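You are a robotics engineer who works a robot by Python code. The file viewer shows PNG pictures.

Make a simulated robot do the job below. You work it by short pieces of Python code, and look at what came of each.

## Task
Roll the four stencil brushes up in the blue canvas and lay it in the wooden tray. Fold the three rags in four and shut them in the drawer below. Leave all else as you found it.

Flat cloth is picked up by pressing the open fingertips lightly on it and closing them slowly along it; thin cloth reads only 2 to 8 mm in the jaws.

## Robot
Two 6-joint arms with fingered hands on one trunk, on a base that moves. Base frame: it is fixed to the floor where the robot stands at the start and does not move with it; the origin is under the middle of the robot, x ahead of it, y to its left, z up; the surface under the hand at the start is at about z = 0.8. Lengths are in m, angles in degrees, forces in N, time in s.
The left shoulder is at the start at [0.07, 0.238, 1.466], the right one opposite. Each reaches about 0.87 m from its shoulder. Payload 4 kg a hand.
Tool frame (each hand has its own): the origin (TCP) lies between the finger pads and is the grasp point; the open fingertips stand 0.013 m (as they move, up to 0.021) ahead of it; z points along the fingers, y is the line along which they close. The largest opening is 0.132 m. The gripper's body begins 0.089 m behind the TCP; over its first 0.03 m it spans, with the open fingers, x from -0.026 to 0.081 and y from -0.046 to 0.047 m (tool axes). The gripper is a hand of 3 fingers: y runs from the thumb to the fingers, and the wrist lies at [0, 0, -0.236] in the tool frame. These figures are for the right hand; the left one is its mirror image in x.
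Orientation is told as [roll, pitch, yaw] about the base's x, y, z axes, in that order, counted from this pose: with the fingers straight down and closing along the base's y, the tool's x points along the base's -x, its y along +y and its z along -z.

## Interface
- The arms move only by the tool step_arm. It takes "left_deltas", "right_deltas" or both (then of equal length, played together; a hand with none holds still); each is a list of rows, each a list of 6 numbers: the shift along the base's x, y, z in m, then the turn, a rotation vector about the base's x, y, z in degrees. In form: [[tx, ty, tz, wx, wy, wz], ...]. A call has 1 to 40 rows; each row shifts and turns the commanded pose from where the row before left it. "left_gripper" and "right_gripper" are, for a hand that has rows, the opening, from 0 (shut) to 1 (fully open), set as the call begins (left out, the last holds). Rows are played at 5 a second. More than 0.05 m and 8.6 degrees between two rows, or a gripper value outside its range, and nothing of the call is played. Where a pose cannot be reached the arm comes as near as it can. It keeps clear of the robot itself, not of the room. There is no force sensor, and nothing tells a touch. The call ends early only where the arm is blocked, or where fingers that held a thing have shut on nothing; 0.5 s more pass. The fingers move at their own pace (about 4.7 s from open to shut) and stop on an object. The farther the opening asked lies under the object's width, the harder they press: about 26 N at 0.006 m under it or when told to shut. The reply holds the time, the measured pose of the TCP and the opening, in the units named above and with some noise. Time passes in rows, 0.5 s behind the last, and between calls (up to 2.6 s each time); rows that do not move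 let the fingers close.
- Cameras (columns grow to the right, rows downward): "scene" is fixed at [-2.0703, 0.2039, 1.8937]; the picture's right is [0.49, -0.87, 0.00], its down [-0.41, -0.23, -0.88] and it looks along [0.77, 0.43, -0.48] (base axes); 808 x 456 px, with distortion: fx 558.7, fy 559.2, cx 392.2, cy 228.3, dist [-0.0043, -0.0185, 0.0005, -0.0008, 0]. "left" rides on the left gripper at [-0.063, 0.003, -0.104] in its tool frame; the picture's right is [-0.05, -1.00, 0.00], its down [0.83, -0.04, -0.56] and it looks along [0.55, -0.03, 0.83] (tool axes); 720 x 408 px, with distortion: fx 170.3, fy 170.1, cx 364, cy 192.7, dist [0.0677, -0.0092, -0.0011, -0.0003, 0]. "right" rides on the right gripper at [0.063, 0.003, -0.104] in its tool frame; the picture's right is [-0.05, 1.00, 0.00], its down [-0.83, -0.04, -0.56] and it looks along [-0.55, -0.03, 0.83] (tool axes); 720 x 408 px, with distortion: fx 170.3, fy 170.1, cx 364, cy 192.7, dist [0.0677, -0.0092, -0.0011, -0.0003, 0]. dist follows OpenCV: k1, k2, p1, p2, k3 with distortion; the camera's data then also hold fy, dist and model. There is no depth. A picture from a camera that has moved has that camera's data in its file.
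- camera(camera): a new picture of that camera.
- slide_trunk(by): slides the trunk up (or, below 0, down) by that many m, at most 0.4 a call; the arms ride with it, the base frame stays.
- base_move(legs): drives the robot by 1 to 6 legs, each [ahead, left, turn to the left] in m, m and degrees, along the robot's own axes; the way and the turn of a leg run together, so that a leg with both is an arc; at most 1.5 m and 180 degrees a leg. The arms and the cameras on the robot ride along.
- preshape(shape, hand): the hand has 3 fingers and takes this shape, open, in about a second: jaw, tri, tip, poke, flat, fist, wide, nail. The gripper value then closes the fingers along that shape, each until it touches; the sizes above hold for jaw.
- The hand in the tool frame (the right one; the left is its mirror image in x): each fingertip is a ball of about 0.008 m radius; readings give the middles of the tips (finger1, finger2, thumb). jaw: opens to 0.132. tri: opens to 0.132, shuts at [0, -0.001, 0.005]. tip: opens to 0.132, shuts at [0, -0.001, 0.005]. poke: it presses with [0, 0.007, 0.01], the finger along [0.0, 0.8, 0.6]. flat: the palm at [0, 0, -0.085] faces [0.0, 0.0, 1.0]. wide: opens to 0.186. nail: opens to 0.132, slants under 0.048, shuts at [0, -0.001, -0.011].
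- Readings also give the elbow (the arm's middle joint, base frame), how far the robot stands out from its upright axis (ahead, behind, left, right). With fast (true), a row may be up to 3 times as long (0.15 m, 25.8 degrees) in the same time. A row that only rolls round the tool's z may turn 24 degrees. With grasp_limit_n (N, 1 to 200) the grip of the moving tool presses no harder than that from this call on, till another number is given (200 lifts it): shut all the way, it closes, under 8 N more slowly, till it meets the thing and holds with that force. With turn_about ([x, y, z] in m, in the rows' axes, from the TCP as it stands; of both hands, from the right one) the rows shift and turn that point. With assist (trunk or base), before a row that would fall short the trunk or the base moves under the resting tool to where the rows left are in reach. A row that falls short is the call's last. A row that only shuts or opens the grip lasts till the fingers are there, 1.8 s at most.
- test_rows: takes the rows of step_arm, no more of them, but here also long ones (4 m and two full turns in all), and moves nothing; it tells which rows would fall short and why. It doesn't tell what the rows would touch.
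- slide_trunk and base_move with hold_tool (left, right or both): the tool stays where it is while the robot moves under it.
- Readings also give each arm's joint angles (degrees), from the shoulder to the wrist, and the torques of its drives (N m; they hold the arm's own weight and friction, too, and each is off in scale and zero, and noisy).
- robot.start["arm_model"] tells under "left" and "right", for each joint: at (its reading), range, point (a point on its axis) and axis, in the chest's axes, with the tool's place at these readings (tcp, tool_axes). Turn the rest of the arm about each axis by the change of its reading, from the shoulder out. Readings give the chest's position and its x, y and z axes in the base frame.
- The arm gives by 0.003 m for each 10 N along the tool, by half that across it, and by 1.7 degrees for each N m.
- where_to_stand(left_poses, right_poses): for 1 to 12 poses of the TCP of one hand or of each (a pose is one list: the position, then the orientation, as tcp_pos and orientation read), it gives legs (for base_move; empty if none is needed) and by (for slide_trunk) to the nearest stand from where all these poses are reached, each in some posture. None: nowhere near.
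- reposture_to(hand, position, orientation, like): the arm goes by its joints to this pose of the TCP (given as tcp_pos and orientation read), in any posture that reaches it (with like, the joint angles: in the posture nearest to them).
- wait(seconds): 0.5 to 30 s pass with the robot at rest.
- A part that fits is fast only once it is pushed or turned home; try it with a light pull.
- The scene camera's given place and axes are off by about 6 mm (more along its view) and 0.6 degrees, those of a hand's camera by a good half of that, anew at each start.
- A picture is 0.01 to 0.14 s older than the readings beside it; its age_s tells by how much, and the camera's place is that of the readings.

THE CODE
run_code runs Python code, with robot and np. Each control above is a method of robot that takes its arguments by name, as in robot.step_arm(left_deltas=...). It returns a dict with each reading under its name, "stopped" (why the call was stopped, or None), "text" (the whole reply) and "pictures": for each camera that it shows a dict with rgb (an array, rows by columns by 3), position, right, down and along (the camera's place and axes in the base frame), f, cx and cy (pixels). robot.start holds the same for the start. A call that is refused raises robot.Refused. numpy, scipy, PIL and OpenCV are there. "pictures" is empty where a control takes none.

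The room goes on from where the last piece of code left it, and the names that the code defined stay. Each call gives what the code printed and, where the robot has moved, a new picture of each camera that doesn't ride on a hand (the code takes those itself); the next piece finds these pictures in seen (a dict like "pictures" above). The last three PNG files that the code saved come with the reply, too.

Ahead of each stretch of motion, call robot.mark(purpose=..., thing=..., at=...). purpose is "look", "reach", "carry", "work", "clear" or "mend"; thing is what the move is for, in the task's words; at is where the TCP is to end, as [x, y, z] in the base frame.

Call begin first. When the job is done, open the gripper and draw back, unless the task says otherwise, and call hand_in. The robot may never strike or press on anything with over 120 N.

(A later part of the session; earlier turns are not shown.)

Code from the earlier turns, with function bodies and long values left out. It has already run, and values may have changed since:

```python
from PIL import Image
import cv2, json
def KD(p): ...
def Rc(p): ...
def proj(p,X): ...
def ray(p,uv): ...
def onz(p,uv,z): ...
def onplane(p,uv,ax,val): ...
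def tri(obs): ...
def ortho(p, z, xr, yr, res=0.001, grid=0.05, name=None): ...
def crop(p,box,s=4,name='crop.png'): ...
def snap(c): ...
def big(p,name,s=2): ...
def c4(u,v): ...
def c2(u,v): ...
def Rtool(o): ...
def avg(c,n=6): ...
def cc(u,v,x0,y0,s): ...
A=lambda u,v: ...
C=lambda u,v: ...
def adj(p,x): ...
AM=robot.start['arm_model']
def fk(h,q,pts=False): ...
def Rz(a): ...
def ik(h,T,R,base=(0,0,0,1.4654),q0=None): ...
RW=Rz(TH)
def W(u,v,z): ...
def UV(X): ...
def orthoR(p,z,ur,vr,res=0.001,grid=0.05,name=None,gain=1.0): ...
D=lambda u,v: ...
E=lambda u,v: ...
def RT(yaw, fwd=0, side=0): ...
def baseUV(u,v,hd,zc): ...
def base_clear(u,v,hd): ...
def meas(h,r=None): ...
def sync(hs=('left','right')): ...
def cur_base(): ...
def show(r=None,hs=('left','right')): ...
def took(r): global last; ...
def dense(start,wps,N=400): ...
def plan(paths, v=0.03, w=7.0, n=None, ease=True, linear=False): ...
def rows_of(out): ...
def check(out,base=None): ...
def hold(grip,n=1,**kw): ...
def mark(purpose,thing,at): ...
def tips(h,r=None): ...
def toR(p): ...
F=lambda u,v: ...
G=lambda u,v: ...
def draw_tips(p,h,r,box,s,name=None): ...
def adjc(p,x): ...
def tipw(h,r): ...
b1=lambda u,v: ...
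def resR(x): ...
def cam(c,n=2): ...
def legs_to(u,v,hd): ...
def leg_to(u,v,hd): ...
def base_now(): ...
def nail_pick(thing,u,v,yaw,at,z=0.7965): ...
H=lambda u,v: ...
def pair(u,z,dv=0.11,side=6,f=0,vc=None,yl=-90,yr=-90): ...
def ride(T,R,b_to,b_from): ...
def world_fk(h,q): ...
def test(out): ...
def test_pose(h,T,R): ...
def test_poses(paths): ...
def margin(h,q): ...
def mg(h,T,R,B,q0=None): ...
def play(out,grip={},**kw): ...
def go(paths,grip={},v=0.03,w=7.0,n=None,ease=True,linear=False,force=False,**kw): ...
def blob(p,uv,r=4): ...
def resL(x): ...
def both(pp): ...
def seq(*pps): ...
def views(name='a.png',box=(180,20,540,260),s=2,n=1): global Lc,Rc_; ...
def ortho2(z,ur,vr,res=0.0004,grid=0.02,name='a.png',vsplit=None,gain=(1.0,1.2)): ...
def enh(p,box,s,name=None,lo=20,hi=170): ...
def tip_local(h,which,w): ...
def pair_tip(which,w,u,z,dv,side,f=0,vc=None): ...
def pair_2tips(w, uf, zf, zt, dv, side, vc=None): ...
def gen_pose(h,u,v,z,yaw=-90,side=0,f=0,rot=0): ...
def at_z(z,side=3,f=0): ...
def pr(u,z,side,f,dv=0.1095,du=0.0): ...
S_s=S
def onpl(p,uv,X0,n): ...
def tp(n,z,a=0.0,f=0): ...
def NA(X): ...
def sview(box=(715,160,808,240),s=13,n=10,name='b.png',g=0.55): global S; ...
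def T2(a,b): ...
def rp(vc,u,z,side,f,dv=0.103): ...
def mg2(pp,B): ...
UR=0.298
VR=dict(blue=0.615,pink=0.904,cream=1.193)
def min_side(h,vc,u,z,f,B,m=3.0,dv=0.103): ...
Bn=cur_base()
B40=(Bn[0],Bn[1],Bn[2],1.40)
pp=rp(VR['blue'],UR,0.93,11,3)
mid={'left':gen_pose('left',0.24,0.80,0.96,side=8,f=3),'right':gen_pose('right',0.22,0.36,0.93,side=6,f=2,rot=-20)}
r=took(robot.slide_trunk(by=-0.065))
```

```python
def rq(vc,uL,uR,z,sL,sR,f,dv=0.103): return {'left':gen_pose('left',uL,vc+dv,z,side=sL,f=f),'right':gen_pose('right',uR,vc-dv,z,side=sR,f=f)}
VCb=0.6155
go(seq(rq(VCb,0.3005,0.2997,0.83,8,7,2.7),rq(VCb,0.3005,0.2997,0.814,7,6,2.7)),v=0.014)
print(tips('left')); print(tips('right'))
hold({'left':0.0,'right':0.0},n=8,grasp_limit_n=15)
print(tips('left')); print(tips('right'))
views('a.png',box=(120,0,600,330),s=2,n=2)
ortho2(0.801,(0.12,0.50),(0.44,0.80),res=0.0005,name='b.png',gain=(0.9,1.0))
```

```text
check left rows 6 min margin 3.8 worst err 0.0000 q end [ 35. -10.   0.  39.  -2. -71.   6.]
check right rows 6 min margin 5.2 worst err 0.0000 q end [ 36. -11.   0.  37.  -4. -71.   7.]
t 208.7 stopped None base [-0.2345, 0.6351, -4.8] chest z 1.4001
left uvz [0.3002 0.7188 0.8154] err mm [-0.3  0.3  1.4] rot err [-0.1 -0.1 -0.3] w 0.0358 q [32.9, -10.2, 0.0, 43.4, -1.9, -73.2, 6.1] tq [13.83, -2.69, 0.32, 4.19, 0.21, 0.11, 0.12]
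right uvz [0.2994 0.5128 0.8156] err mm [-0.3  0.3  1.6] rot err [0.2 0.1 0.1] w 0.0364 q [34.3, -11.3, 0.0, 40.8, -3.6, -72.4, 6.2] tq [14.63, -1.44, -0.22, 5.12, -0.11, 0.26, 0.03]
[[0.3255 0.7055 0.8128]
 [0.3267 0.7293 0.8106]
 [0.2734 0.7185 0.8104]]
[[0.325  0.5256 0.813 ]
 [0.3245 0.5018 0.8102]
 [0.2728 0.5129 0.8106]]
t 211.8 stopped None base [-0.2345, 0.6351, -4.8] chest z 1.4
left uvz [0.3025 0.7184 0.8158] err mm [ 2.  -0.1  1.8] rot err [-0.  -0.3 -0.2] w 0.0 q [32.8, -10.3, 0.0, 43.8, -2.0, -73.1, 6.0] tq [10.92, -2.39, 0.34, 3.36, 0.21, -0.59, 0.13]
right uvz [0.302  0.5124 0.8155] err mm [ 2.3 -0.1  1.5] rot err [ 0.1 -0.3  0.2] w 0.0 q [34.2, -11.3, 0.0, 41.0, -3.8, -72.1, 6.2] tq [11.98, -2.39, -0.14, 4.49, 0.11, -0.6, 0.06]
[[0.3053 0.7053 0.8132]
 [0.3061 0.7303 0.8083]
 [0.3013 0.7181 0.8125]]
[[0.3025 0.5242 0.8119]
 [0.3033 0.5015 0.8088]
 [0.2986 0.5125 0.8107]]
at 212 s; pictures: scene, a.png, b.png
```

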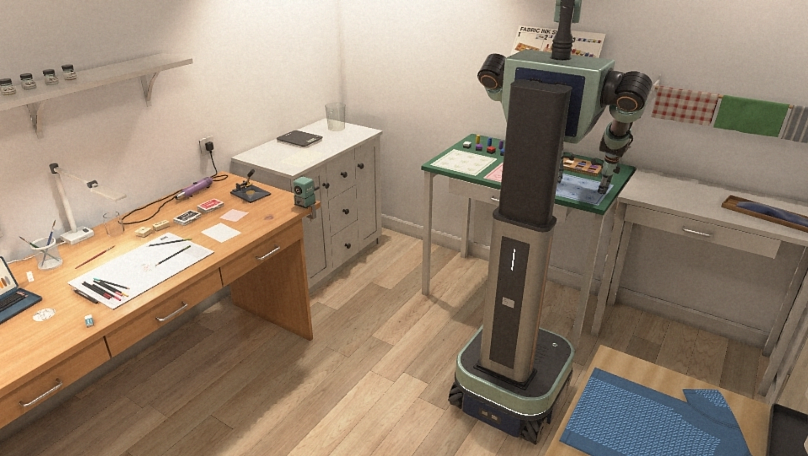

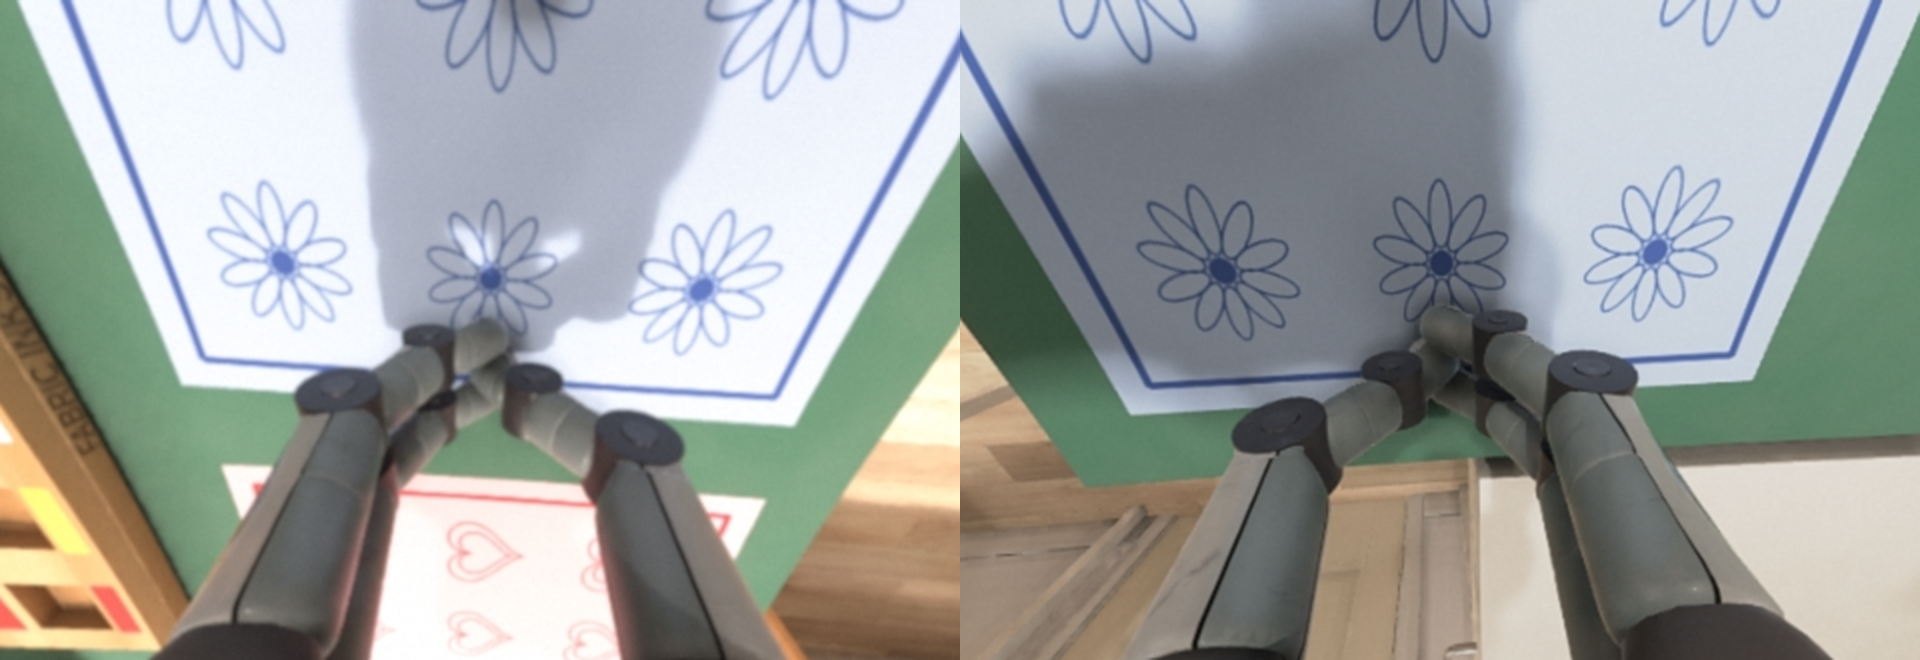

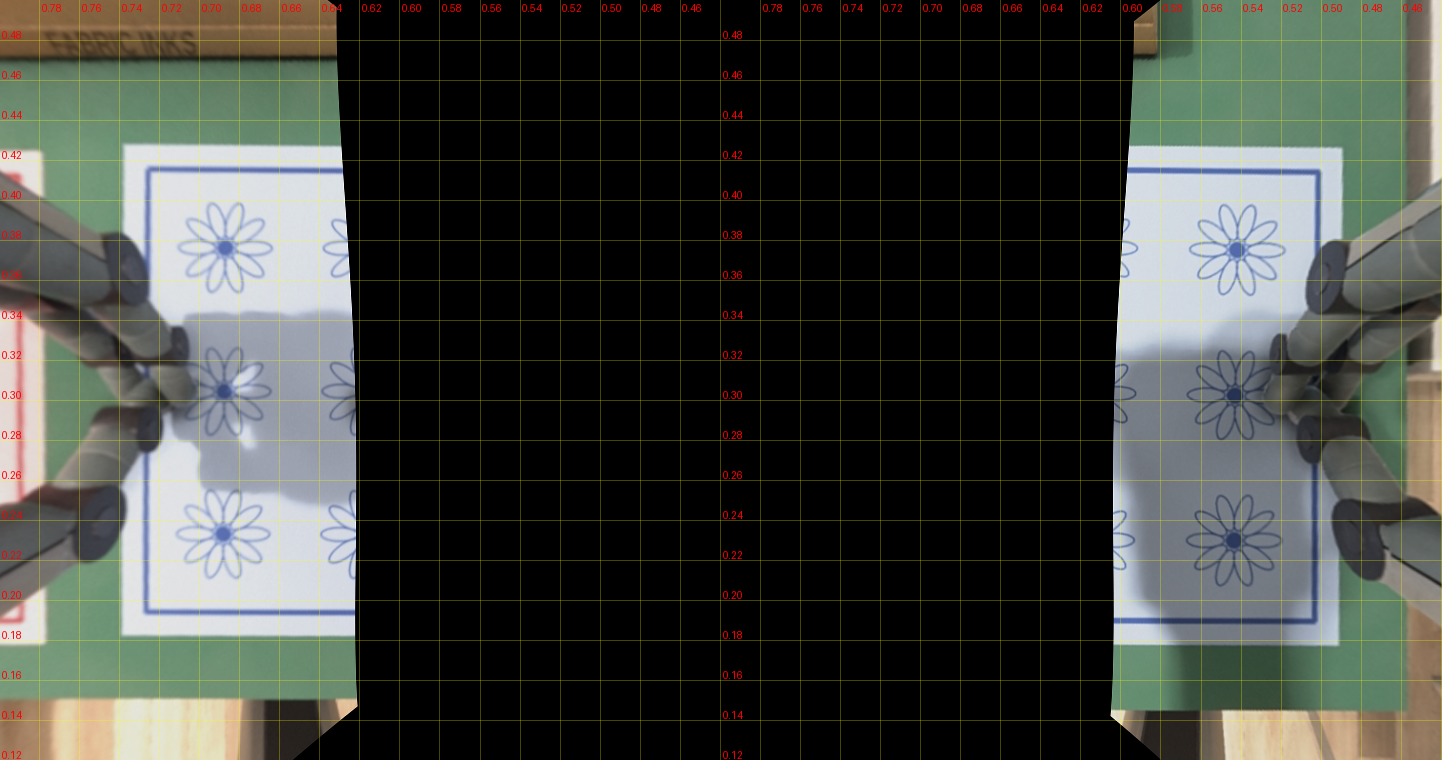

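```python
mark('mend','blue rag',W(0.303,0.5125,0.814))
go(both(rq(VCb,0.3035,0.3025,0.823,8,7,2)),v=0.01,grip={})
hold({'left':0.08,'right':0.08},n=11)
go(both(rq(VCb,0.3035,0.3025,0.8145,7,6,1.5)),v=0.006)
print(tips('left')); print(tips('right'))
r=hold({'left':0.05,'right':0.05},n=8,grasp_limit_n=6)
print(tips('left')); print(tips('right'))
views('a.png',box=(120,0,600,330),s=2,n=2)
ortho2(0.801,(0.12,0.50),(0.44,0.80),res=0.0005,name='b.png',gain=(0.9,1.0))
```

```text
check left rows 1 min margin 5.0 worst err 0.0000 q end [ 36. -10.   0.  40.  -0. -73.   6.]
check right rows 1 min margin 6.9 worst err 0.0000 q end [ 37. -11.   0.  38.  -2. -72.   6.]
t 212.9 stopped None base [-0.2346, 0.635, -4.8] chest z 1.3998
left uvz [0.3034 0.7182 0.8225] err mm [-0.1 -0.3 -0.5] rot err [-0.1  0.  -0. ] w 0.0 q [33.4, -9.9, 0.0, 44.1, -0.4, -74.9, 5.9] tq [15.16, -3.05, 0.32, 5.05, 0.23, 0.05, 0.14]
right uvz [0.3029 0.5118 0.8228] err mm [ 0.4 -0.7 -0.2] rot err [ 0.3 -0.1  0.1] w 0.0 q [34.5, -10.9, 0.0, 42.1, -1.9, -74.2, 5.6] tq [15.31, -2.69, -0.21, 6.06, 0.22, 0.03, 0.01]
t 216.1 stopped None base [-0.2345, 0.6351, -4.8] chest z 1.3999
left uvz [0.3037 0.7181 0.8227] err mm [ 0.2 -0.4 -0.3] rot err [-0.1  0.  -0. ] w 0.0795 q [33.4, -9.9, 0.0, 44.0, -0.4, -74.9, 5.9] tq [14.76, -2.54, 0.35, 5.23, 0.22, -0.01, 0.09]
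right uvz [0.3025 0.5124 0.8223] err mm [ 0.  -0.1 -0.7] rot err [ 0.3 -0.1  0.1] w 0.0795 q [34.6, -10.9, 0.0, 41.9, -1.9, -74.0, 5.6] tq [15.67, -2.68, -0.18, 6.18, 0.15, 0.03, 0.02]
check left rows 2 min margin 5.2 worst err 0.0000 q end [ 38. -10.   0.  35.  -1. -71.   7.]
check right rows 2 min margin 7.1 worst err 0.0001 q end [ 39. -11.   0.  32.  -3. -70.   7.]
t 217.0 stopped None base [-0.2345, 0.635, -4.8] chest z 1.4
left uvz [0.3036 0.7183 0.8145] err mm [ 0.1 -0.2  0. ] rot err [-0.  -0.3 -0.1] w 0.0792 q [34.9, -10.1, 0.0, 40.1, -1.6, -72.6, 6.5] tq [14.23, -1.99, 0.37, 4.6, 0.23, 0.01, 0.09]
right uvz [0.3029 0.5124 0.8147] err mm [ 0.4 -0.1  0.2] rot err [0.4 0.1 0.2] w 0.0792 q [36.9, -11.0, 0.0, 36.4, -2.7, -71.6, 6.4] tq [14.46, -2.16, -0.16, 4.52, 0.19, 0.05, -0.03]
[[0.3525 0.7052 0.8121]
 [0.3515 0.7292 0.8091]
 [0.2547 0.7177 0.8085]]
[[0.3516 0.5247 0.8115]
 [0.351  0.5021 0.8101]
 [0.2538 0.5124 0.809 ]]
SHORT ['stopped in row 3 (left hand): the held thing left the tool; the commanded pose is now the measured one']
t 219.0 stopped stopped in row 3 (left hand): the held thing left the tool; the commanded pose is now the measured one base [-0.2345, 0.635, -4.8] chest z 1.3999
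left uvz [0.304  0.7186 0.8147] err mm [0. 0. 0.] rot err [0. 0. 0.] w 0.0521 q [34.9, -10.0, 0.0, 40.0, -1.5, -72.7, 6.5] tq [13.97, -2.01, 0.32, 4.93, 0.18, -0.09, 0.08]
right uvz [0.3022 0.5125 0.8149] err mm [0. 0. 0.] rot err [0. 0. 0.] w 0.042 q [36.8, -11.0, 0.0, 36.7, -2.8, -71.9, 6.4] tq [15.2, -3.16, -0.15, 6.17, 0.12, 0.23, 0.02]
[[0.3367 0.7059 0.8112]
 [0.3377 0.7297 0.8093]
 [0.268  0.7175 0.8091]]
[[0.3273 0.5249 0.8117]
 [0.3312 0.5018 0.8091]
 [0.2714 0.5132 0.8105]]
at 219 s; pictures: scene, a.png, b.png
```

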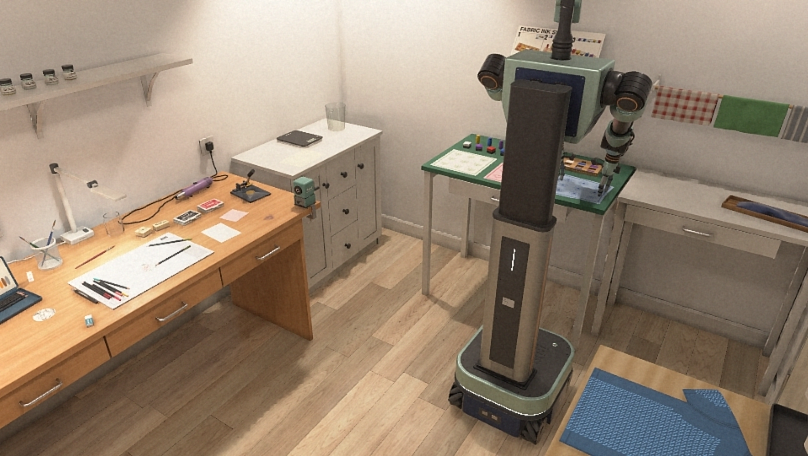

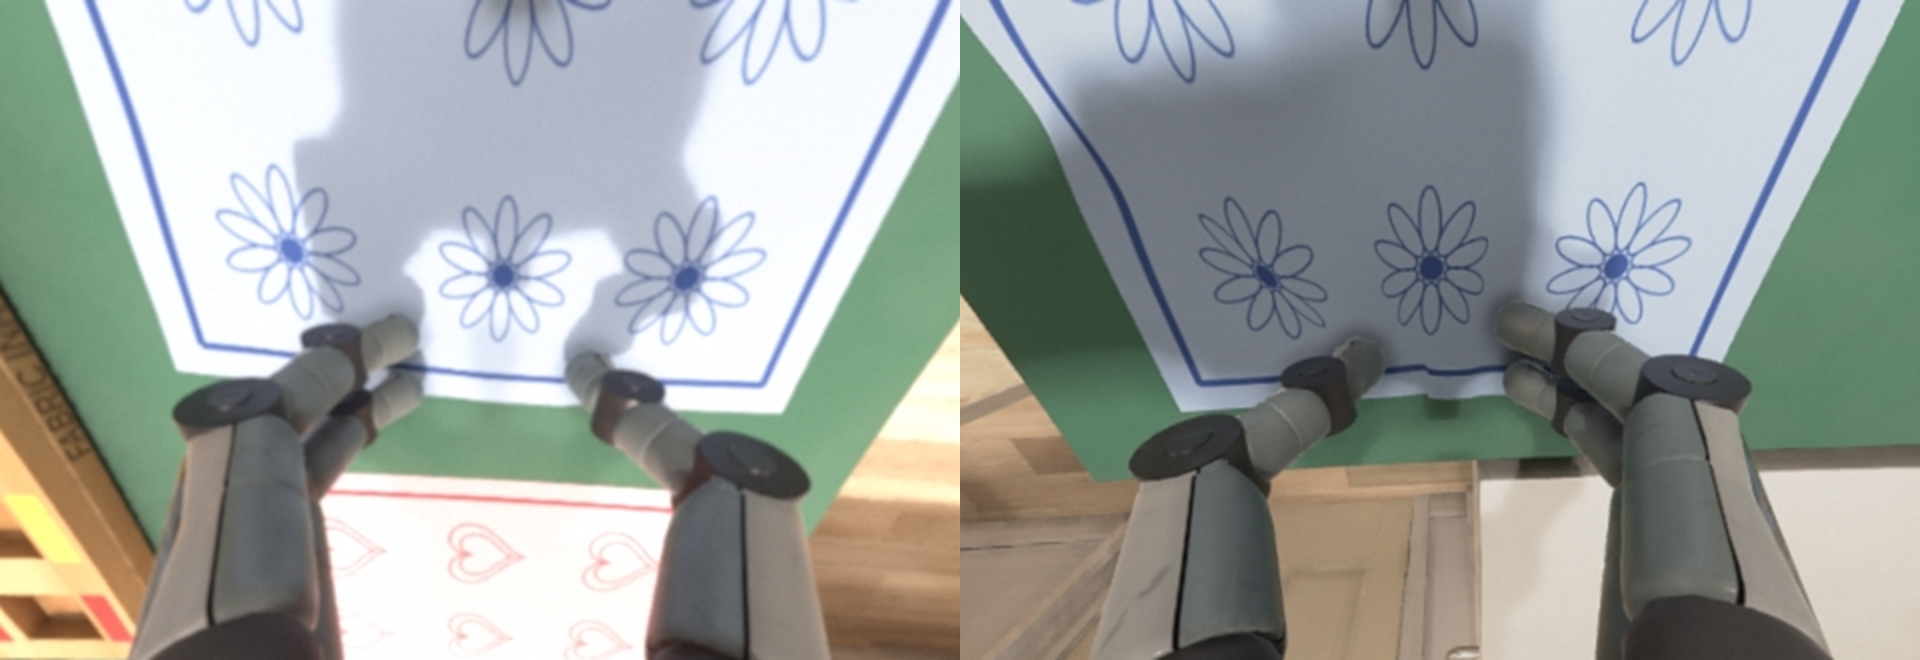

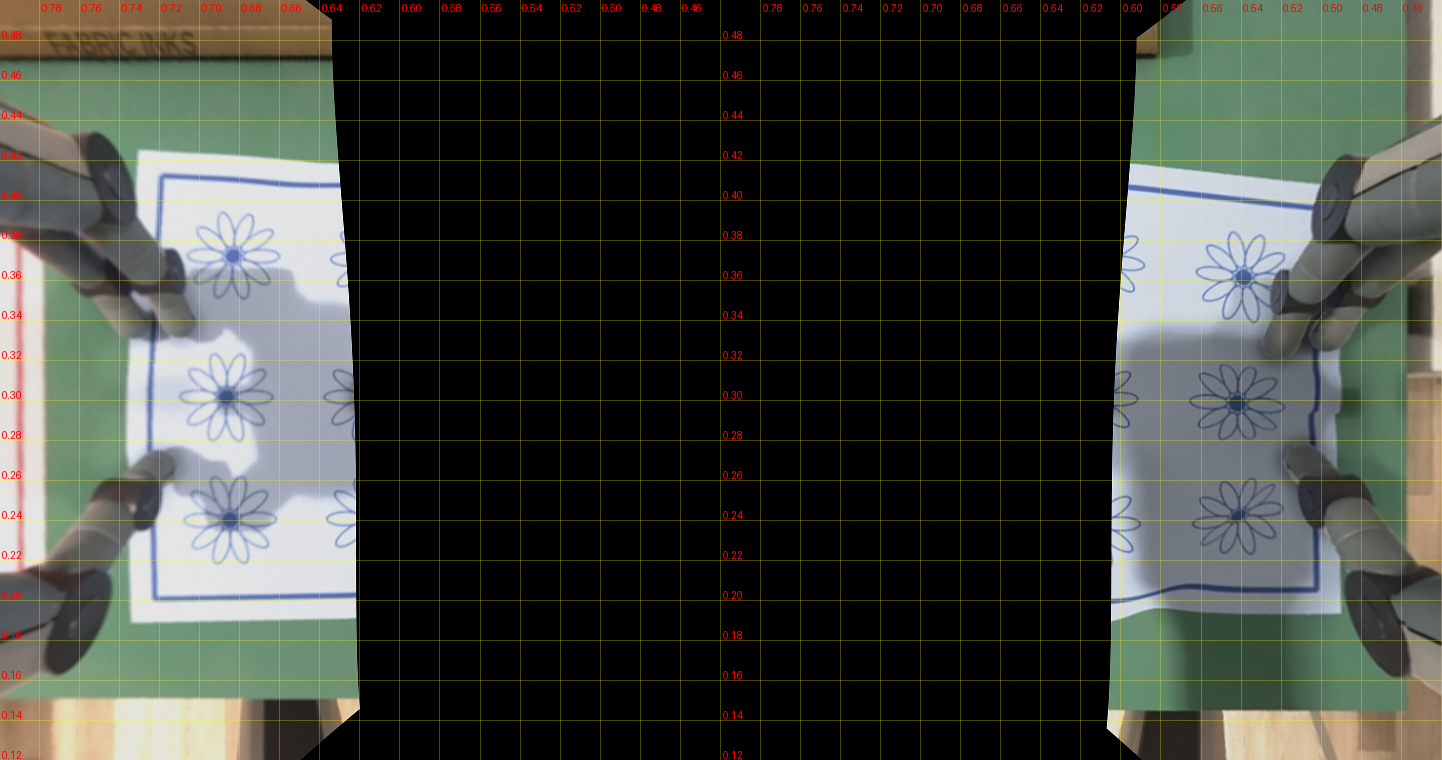

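```python
Lc=cam('left',8); Rc_=cam('right',8)
def ce(p,box,s,name,lo=2,hi=99.5):
    a=p['rgb'][box[1]:box[3],box[0]:box[2]].astype(float); l,h=np.percentile(a,lo),np.percentile(a,hi)
    im=Image.fromarray(np.clip((a-l)/(h-l)*255,0,255).astype(np.uint8)).resize((int((box[2]-box[0])*s),int((box[3]-box[1])*s)),Image.BICUBIC)
    if name: im.save(name)
    return im
ce(Rc_,(220,60,500,240),5,'a.png'); ce(Lc,(220,60,500,240),5,'b.png')
sview((540,160,630,220),14,8,'c.png',g=0.9)
```

```text
at 219 s; pictures: a.png, b.png, c.png
```

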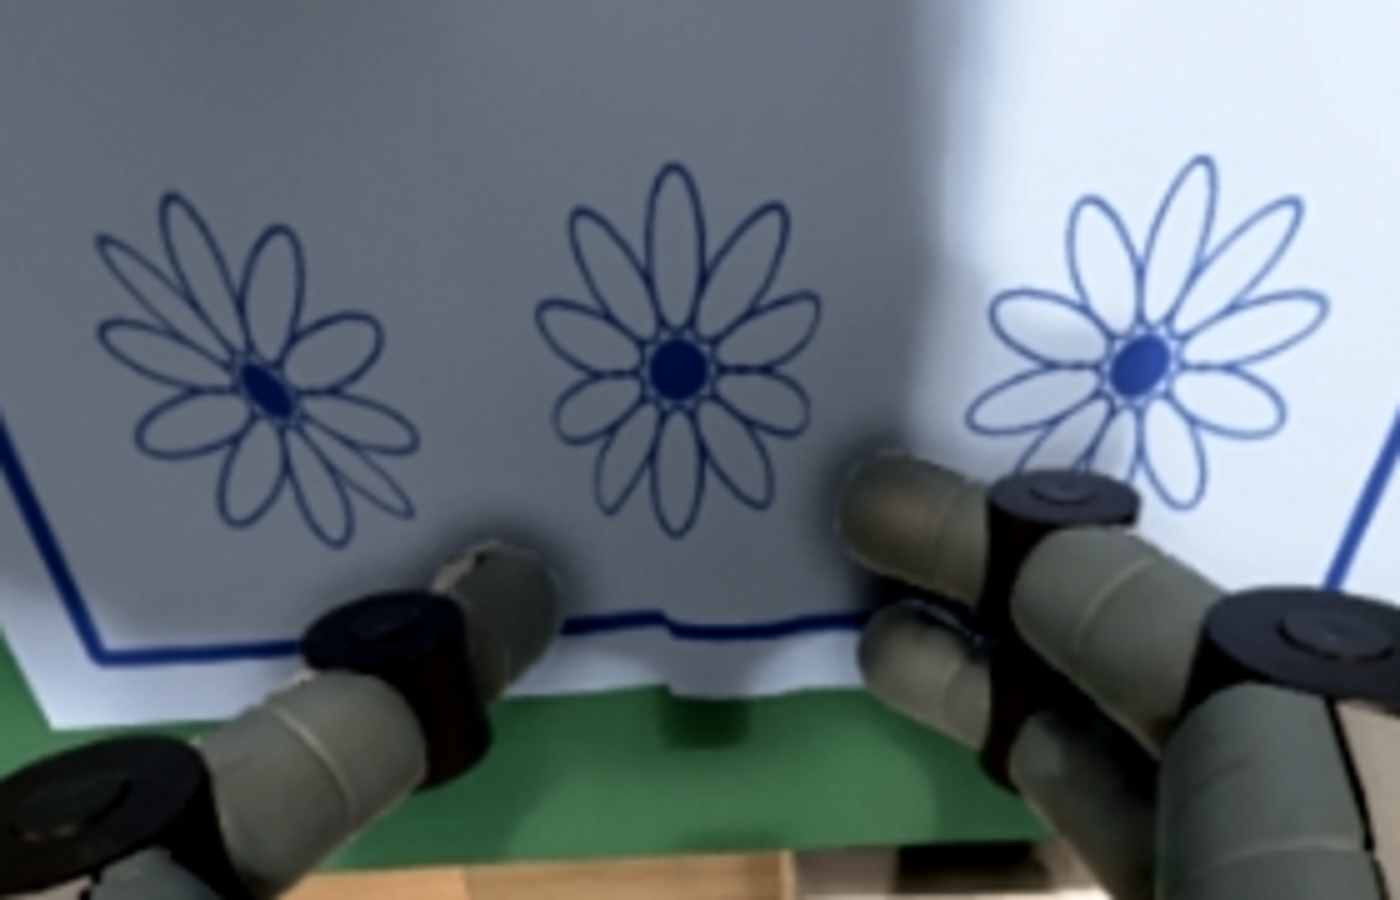

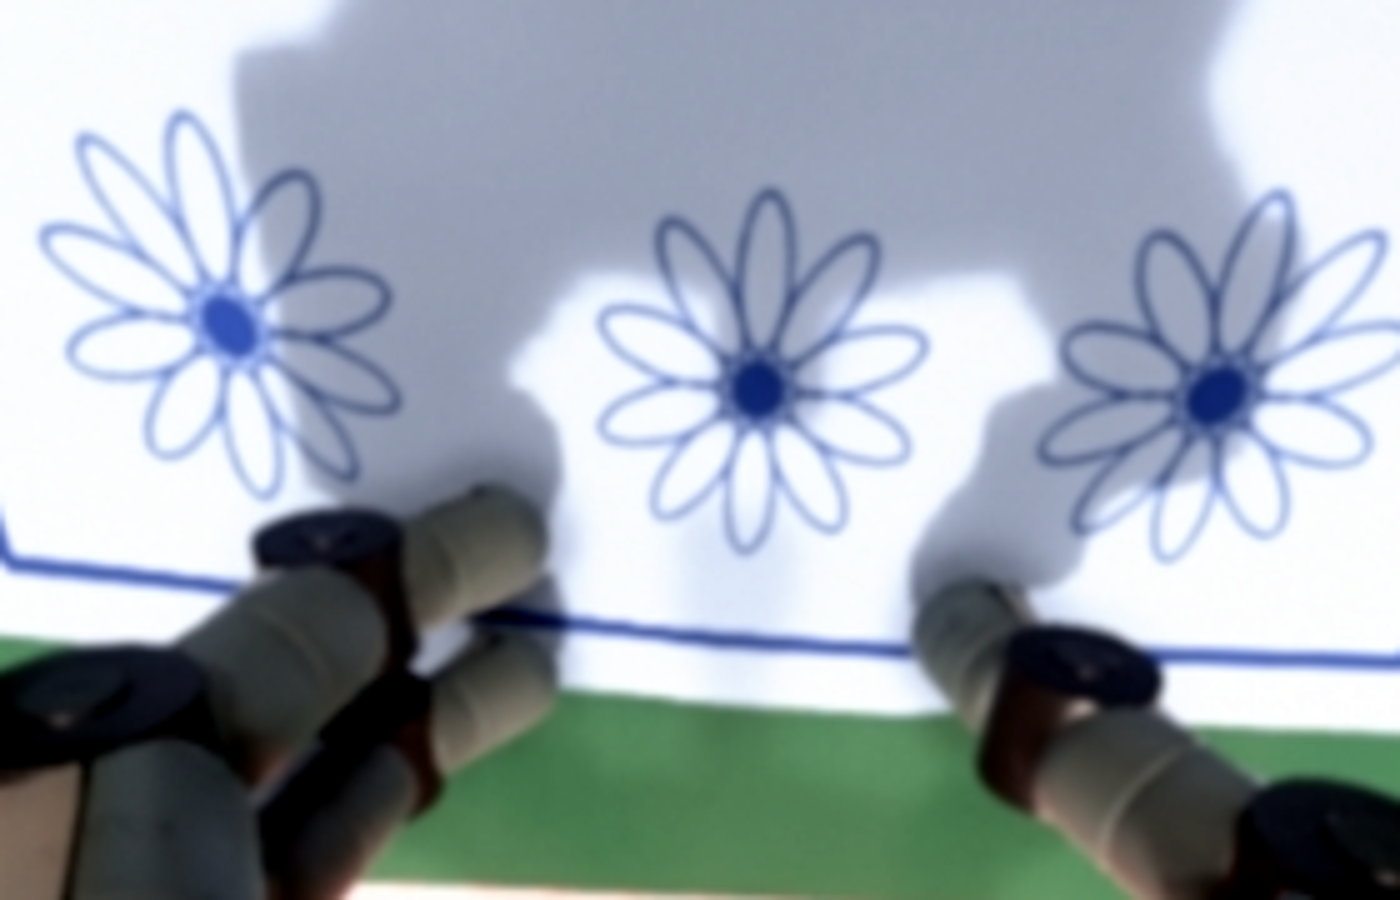

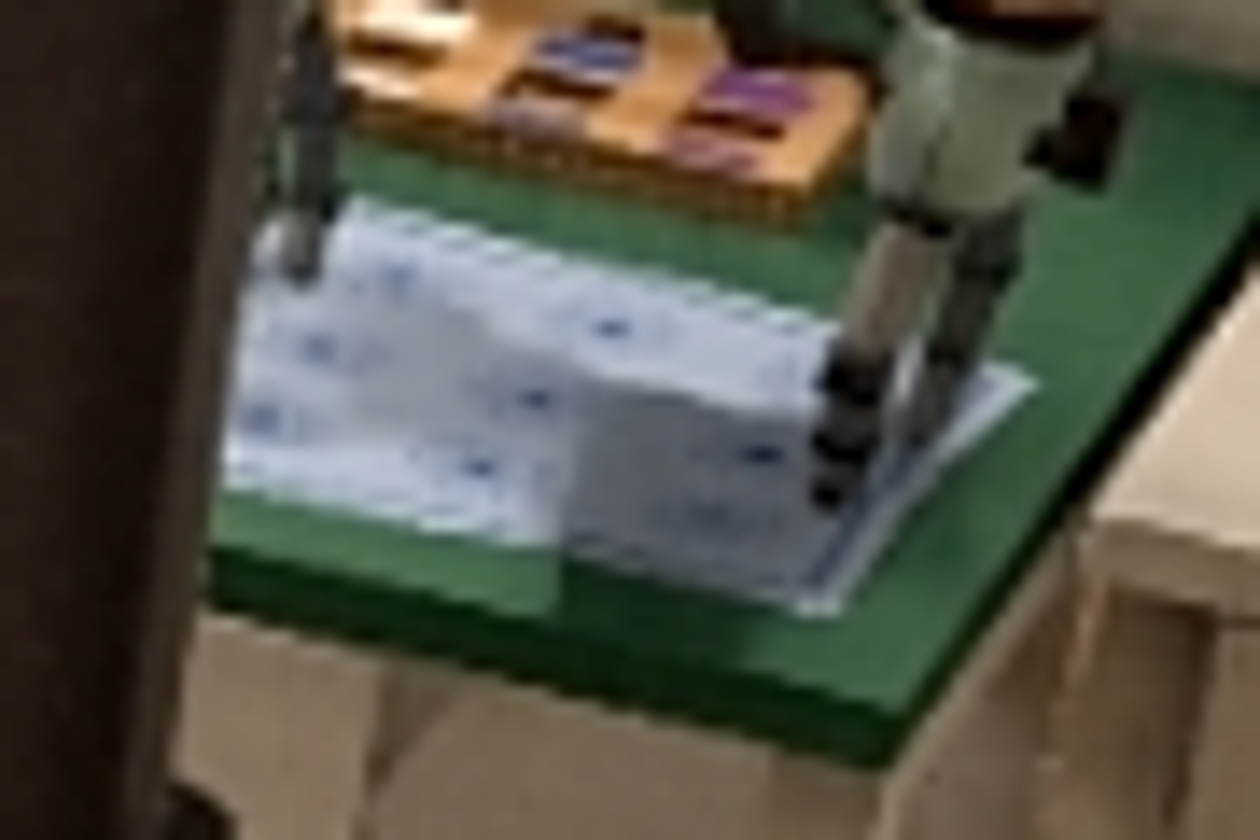

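```python
pp={'left':gen_pose('left',0.304,0.7186,0.8137,side=7,f=1.5),'right':gen_pose('right',0.3022,0.5125,0.8146,side=6,f=1.5)}
go(both(pp),grip={'left':0.0,'right':0.0},n=10,ease=False,grasp_limit_n=15)
print(tips('left')); print(tips('right'))
views('a.png',box=(220,60,500,240),s=3.4,n=3)
ortho2(0.801,(0.12,0.50),(0.44,0.80),res=0.0005,name='b.png',gain=(0.9,1.0))
```

```text
check left rows 10 min margin 5.3 worst err 0.0000 q end [ 38. -10.   0.  34.  -1. -70.   7.]
check right rows 10 min margin 7.4 worst err 0.0000 q end [ 39. -11.   0.  32.  -3. -70.   7.]
SHORT ['stopped in row 1 (right hand): the held thing left the tool; the commanded pose is now the measured one']
t 220.9 stopped stopped in row 1 (right hand): the held thing left the tool; the commanded pose is now the measured one base [-0.2345, 0.6351, -4.8] chest z 1.3999
left uvz [0.3057 0.719  0.8156] err mm [0. 0. 0.] rot err [0. 0. 0.] w 0.0045 q [35.1, -10.0, 0.0, 40.0, -1.6, -72.6, 6.5] tq [13.5, -1.89, 0.32, 3.86, 0.25, -0.42, 0.12]
right uvz [0.304  0.5117 0.8161] err mm [0. 0. 0.] rot err [0. 0. 0.] w 0.0 q [36.7, -11.0, 0.0, 37.2, -2.9, -72.0, 6.3] tq [16.5, -2.22, -0.19, 5.93, 0.22, 0.02, -0.02]
[[0.314  0.7063 0.8125]
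 [0.3186 0.73   0.8089]
 [0.2932 0.7185 0.8119]]
[[0.307  0.5239 0.8112]
 [0.3121 0.501  0.8101]
 [0.2962 0.512  0.8121]]
Traceback (most recent call last):
  File "code100", line 4, in <module>
    views('a.png',box=(220,60,500,240),s=3.4,n=3)
    ~~~~~^^^^^^^^^^^^^^^^^^^^^^^^^^^^^^^^^^^^^^^^
  File "code44", line 23, in views
    a=crop(Lc,box,s,None); b=crop(Rc_,box,s,None)
  File "code2", line 56, in crop
    im=Image.fromarray(p['rgb']).crop(box); im=im.resize((im.width*s,im.height*s),Image.LANCZOS)
                                               ~~~~~~~~~^^^^^^^^^^^^^^^^^^^^^^^^^^^^^^^^^^^^^^^^
TypeError: 'float' object cannot be interpreted as an integer
at 222 s; pictures: scene
```

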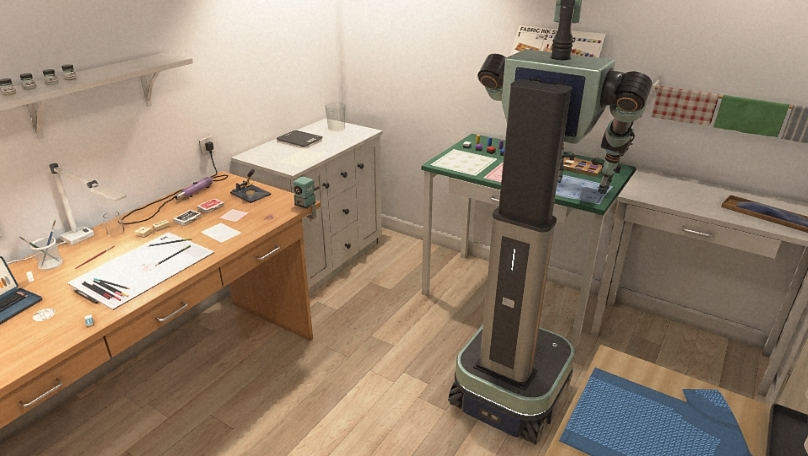

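```python
views('a.png',box=(200,40,520,250),s=3,n=3)
ortho2(0.801,(0.12,0.50),(0.44,0.80),res=0.0005,name='b.png',gain=(0.9,1.0))
```

```text
at 224 s; pictures: a.png, b.png
```

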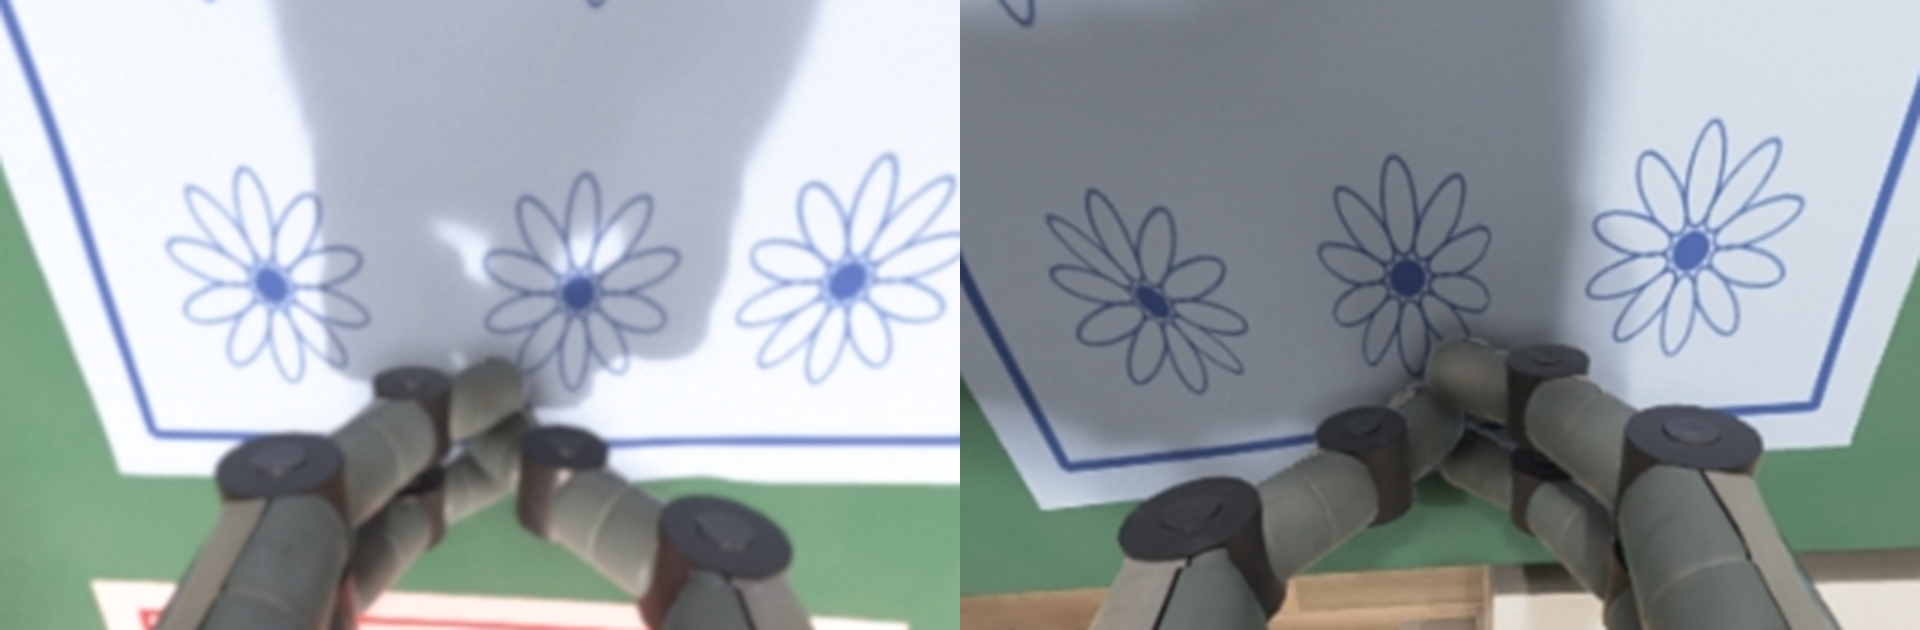

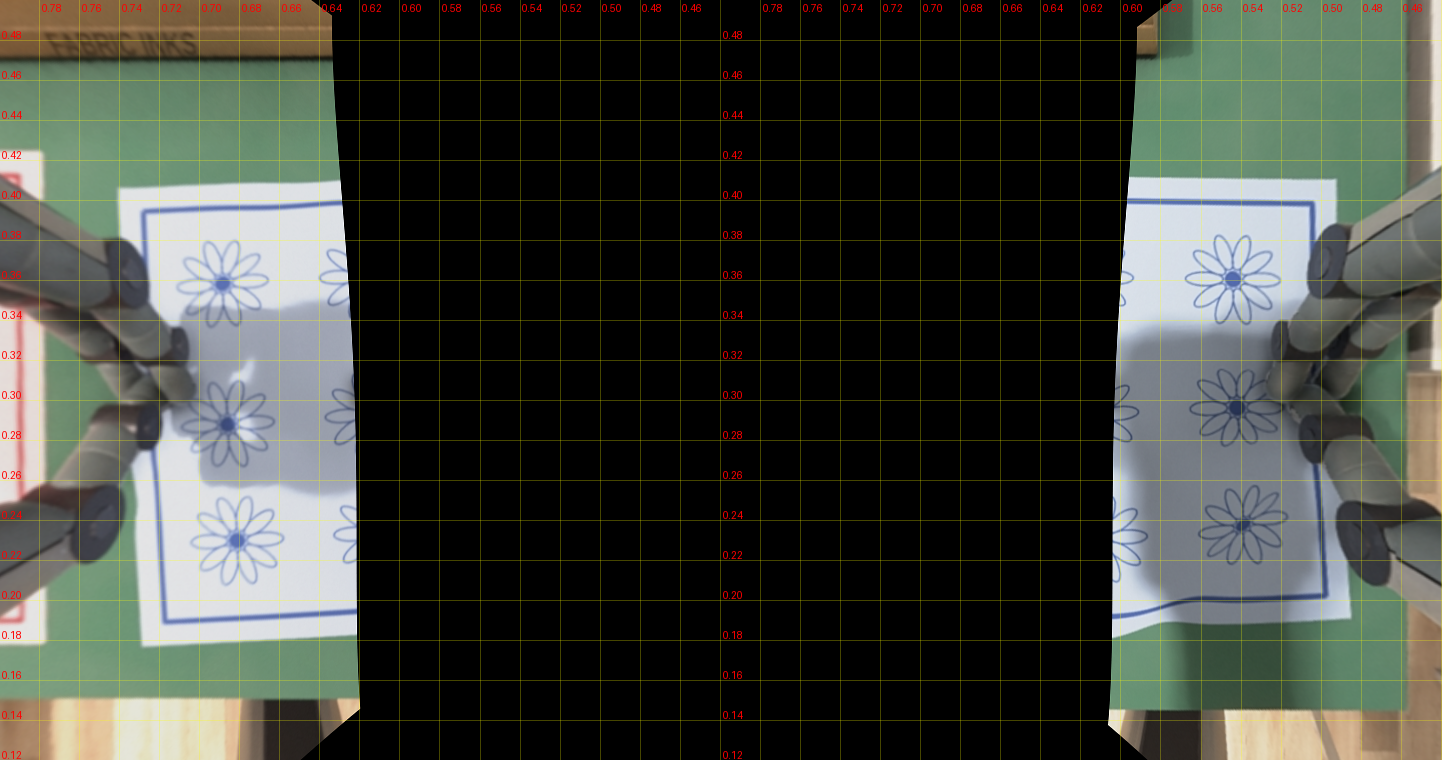

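```python
from scipy import ndimage as ndi
def ortho_raw(p,z,ur,vr,res=0.0005):
    us=np.arange(ur[0],ur[1],res); vs=np.arange(vr[0],vr[1],res); U,V=np.meshgrid(us,vs,indexing='ij')
    P=np.stack([U,V,np.full_like(U,z)],-1).reshape(-1,3)@RW.T
    uv=np.array(proj(p,P)).reshape(-1,2).astype(np.float32)
    return cv2.remap(p['rgb'],uv[:,0].reshape(U.shape),uv[:,1].reshape(U.shape),cv2.INTER_LINEAR),us,vs
import cv2
def flowers(p,v0):
    im,us,vs=ortho_raw(p,0.801,(0.17,0.43),(v0-0.02,v0+0.02)); a=im.astype(float)
    s=ndi.gaussian_filter((a[...,2]-a[...,0])/(a.sum(-1)+30),4)
    out=[]
    for k in range(3):
        i,j=np.unravel_index(np.argmax(s),s.shape); out.append((round(float(us[i]),4),round(float(vs[j]),4))); s[max(0,i-40):i+40]=-1
    return sorted(out)
print(flowers(Lc,0.688),flowers(Rc_,0.542))
def gp(uL,uR,z,w,sL=6,sR=5,zR=None):
    f=lambda s: np.degrees(np.arctan((0.001+0.012*np.sin(np.radians(s)))/(max(w,0.012)+0.017)))
    return {'left':gen_pose('left',uL,0.7185,z,side=sL,f=f(sL)),'right':gen_pose('right',uR,0.5125,zR or z,side=sR,f=f(sR))}
uL,uR=0.2925,0.298
go(both(gp(uL,uR,0.824,0.09,8,7)),v=0.01)
hold({'left':0.09,'right':0.09},n=13,grasp_limit_n=15)
go(both(gp(uL,uR,0.8138,0.09)),v=0.006)
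def rep():
    global Lc,Rc_
    Lc=cam('left',1); Rc_=cam('right',1)
    print('  L',[f[0] for f in flowers(Lc,0.688)],'z',np.round(tips('left')[:,2],4),' R',[f[0] for f in flowers(Rc_,0.542)],'z',np.round(tips('right')[:,2],4))
rep()
for w in (0.075,0.06):
    go(both(gp(uL,uR,0.8138,w)),grip={'left':w,'right':w},n=2,ease=False); rep()
views('a.png',box=(200,40,520,250),s=3,n=3)
ortho2(0.801,(0.12,0.50),(0.44,0.80),res=0.0005,name='b.png',gain=(0.9,1.0))
```

```text
[(0.23, 0.6815), (0.288, 0.6865), (0.3585, 0.689)] [(0.238, 0.539), (0.2965, 0.542), (0.3605, 0.544)]
check left rows 2 min margin 3.8 worst err 0.0000 q end [ 33. -10.   0.  45.  -0. -76.   6.]
check right rows 2 min margin 6.6 worst err 0.0001 q end [ 36. -11.   0.  39.  -2. -74.   6.]
t 227.7 stopped None base [-0.2345, 0.6351, -4.8] chest z 1.3999
left uvz [0.2918 0.7188 0.8242] err mm [-0.7  0.3  0.2] rot err [-0.1 -0.1  0. ] w 0.0 q [30.4, -10.2, 0.0, 49.2, -0.9, -77.6, 5.7] tq [14.02, -2.55, 0.3, 5.58, 0.21, -0.07, 0.09]
right uvz [0.2981 0.5131 0.8246] err mm [0.1 0.6 0.6] rot err [ 0.  -0.3  0.1] w 0.0 q [33.6, -11.2, 0.0, 43.9, -2.6, -75.6, 5.8] tq [14.99, -3.28, -0.13, 6.45, 0.04, -0.03, 0.05]
t 231.9 stopped None base [-0.2345, 0.6351, -4.8] chest z 1.3999
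left uvz [0.2917 0.7188 0.8242] err mm [-0.8  0.3  0.2] rot err [-0.1 -0.1  0. ] w 0.0854 q [30.4, -10.2, 0.0, 49.2, -0.9, -77.6, 5.7] tq [14.25, -2.78, 0.36, 5.31, 0.22, -0.03, 0.09]
right uvz [0.2979 0.5133 0.8245] err mm [-0.1  0.8  0.5] rot err [ 0.  -0.3  0.1] w 0.0868 q [33.6, -11.3, 0.0, 43.9, -2.6, -75.6, 5.8] tq [15.56, -2.79, -0.12, 6.25, 0.14, 0.05, 0.04]
check left rows 2 min margin 3.8 worst err 0.0000 q end [ 34. -10.   0.  40.  -3. -73.   7.]
check right rows 2 min margin 6.6 worst err 0.0001 q end [ 38. -11.   0.  33.  -4. -71.   8.]
t 233.4 stopped None base [-0.2345, 0.6351, -4.8] chest z 1.3999
left uvz [0.2915 0.7196 0.8142] err mm [-1.   1.1  0.4] rot err [-0.   0.  -0.1] w 0.0857 q [31.7, -10.7, 0.0, 45.2, -3.3, -75.4, 6.8] tq [14.66, -2.37, 0.31, 5.1, 0.2, 0.0, 0.09]
right uvz [0.2979 0.5126 0.8142] err mm [-0.1  0.1  0.4] rot err [-0.1 -0.   0.2] w 0.0868 q [35.8, -11.7, 0.0, 38.2, -4.9, -72.8, 7.2] tq [14.99, -2.03, -0.17, 6.01, 0.02, -0.1, -0.05]
  L [0.23, 0.288, 0.358] z [0.8114 0.8093 0.8091]  R [0.2375, 0.2965, 0.3605] z [0.8109 0.8095 0.8089]
check left rows 2 min margin 3.7 worst err 0.0000 q end [ 34. -10.   0.  41.  -3. -73.   7.]
check right rows 2 min margin 6.6 worst err 0.0000 q end [ 38. -11.   0.  34.  -4. -71.   8.]
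t 234.3 stopped None base [-0.2345, 0.6351, -4.8] chest z 1.4
left uvz [0.2916 0.7197 0.8145] err mm [-0.9  1.2  0.7] rot err [-0.   0.1 -0.1] w 0.0686 q [31.8, -10.7, 0.0, 45.2, -3.3, -75.4, 6.8] tq [13.58, -2.91, 0.35, 5.32, 0.16, -0.1, 0.09]
right uvz [0.2978 0.5121 0.8144] err mm [-0.2 -0.4  0.6] rot err [-0.1  0.2  0.2] w 0.0745 q [35.8, -11.6, 0.0, 38.2, -4.9, -72.9, 7.2] tq [14.68, -2.84, -0.15, 6.04, 0.02, 0.14, 0.01]
  L [0.2365, 0.288, 0.3575] z [0.8118 0.8092 0.8095]  R [0.2395, 0.2965, 0.3595] z [0.8105 0.8092 0.8092]
check left rows 2 min margin 3.5 worst err 0.0000 q end [ 34. -10.   0.  41.  -3. -73.   7.]
check right rows 2 min margin 6.5 worst err 0.0000 q end [ 38. -11.   0.  35.  -5. -71.   8.]
SHORT ['stopped in row 2 (left hand): the held thing left the tool; the commanded pose is now the measured one']
t 236.1 stopped stopped in row 2 (left hand): the held thing left the tool; the commanded pose is now the measured one base [-0.2345, 0.635, -4.8] chest z 1.3999
left uvz [0.2918 0.7193 0.8149] err mm [0. 0. 0.] rot err [0. 0. 0.] w 0.0605 q [31.1, -10.7, 0.0, 46.3, -3.3, -75.2, 6.7] tq [13.53, -2.37, 0.36, 5.37, 0.18, 0.01, 0.08]
right uvz [0.2975 0.5124 0.8148] err mm [0. 0. 0.] rot err [0. 0. 0.] w 0.0616 q [35.4, -11.6, 0.0, 39.0, -4.7, -73.1, 7.0] tq [14.93, -3.55, -0.16, 6.27, 0.14, 0.27, 0.01]
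  L [0.2385, 0.2925, 0.3625] z [0.8127 0.8096 0.8096]  R [0.2455, 0.3035, 0.3675] z [0.8116 0.8095 0.8102]
at 236 s; pictures: scene, a.png, b.png
```

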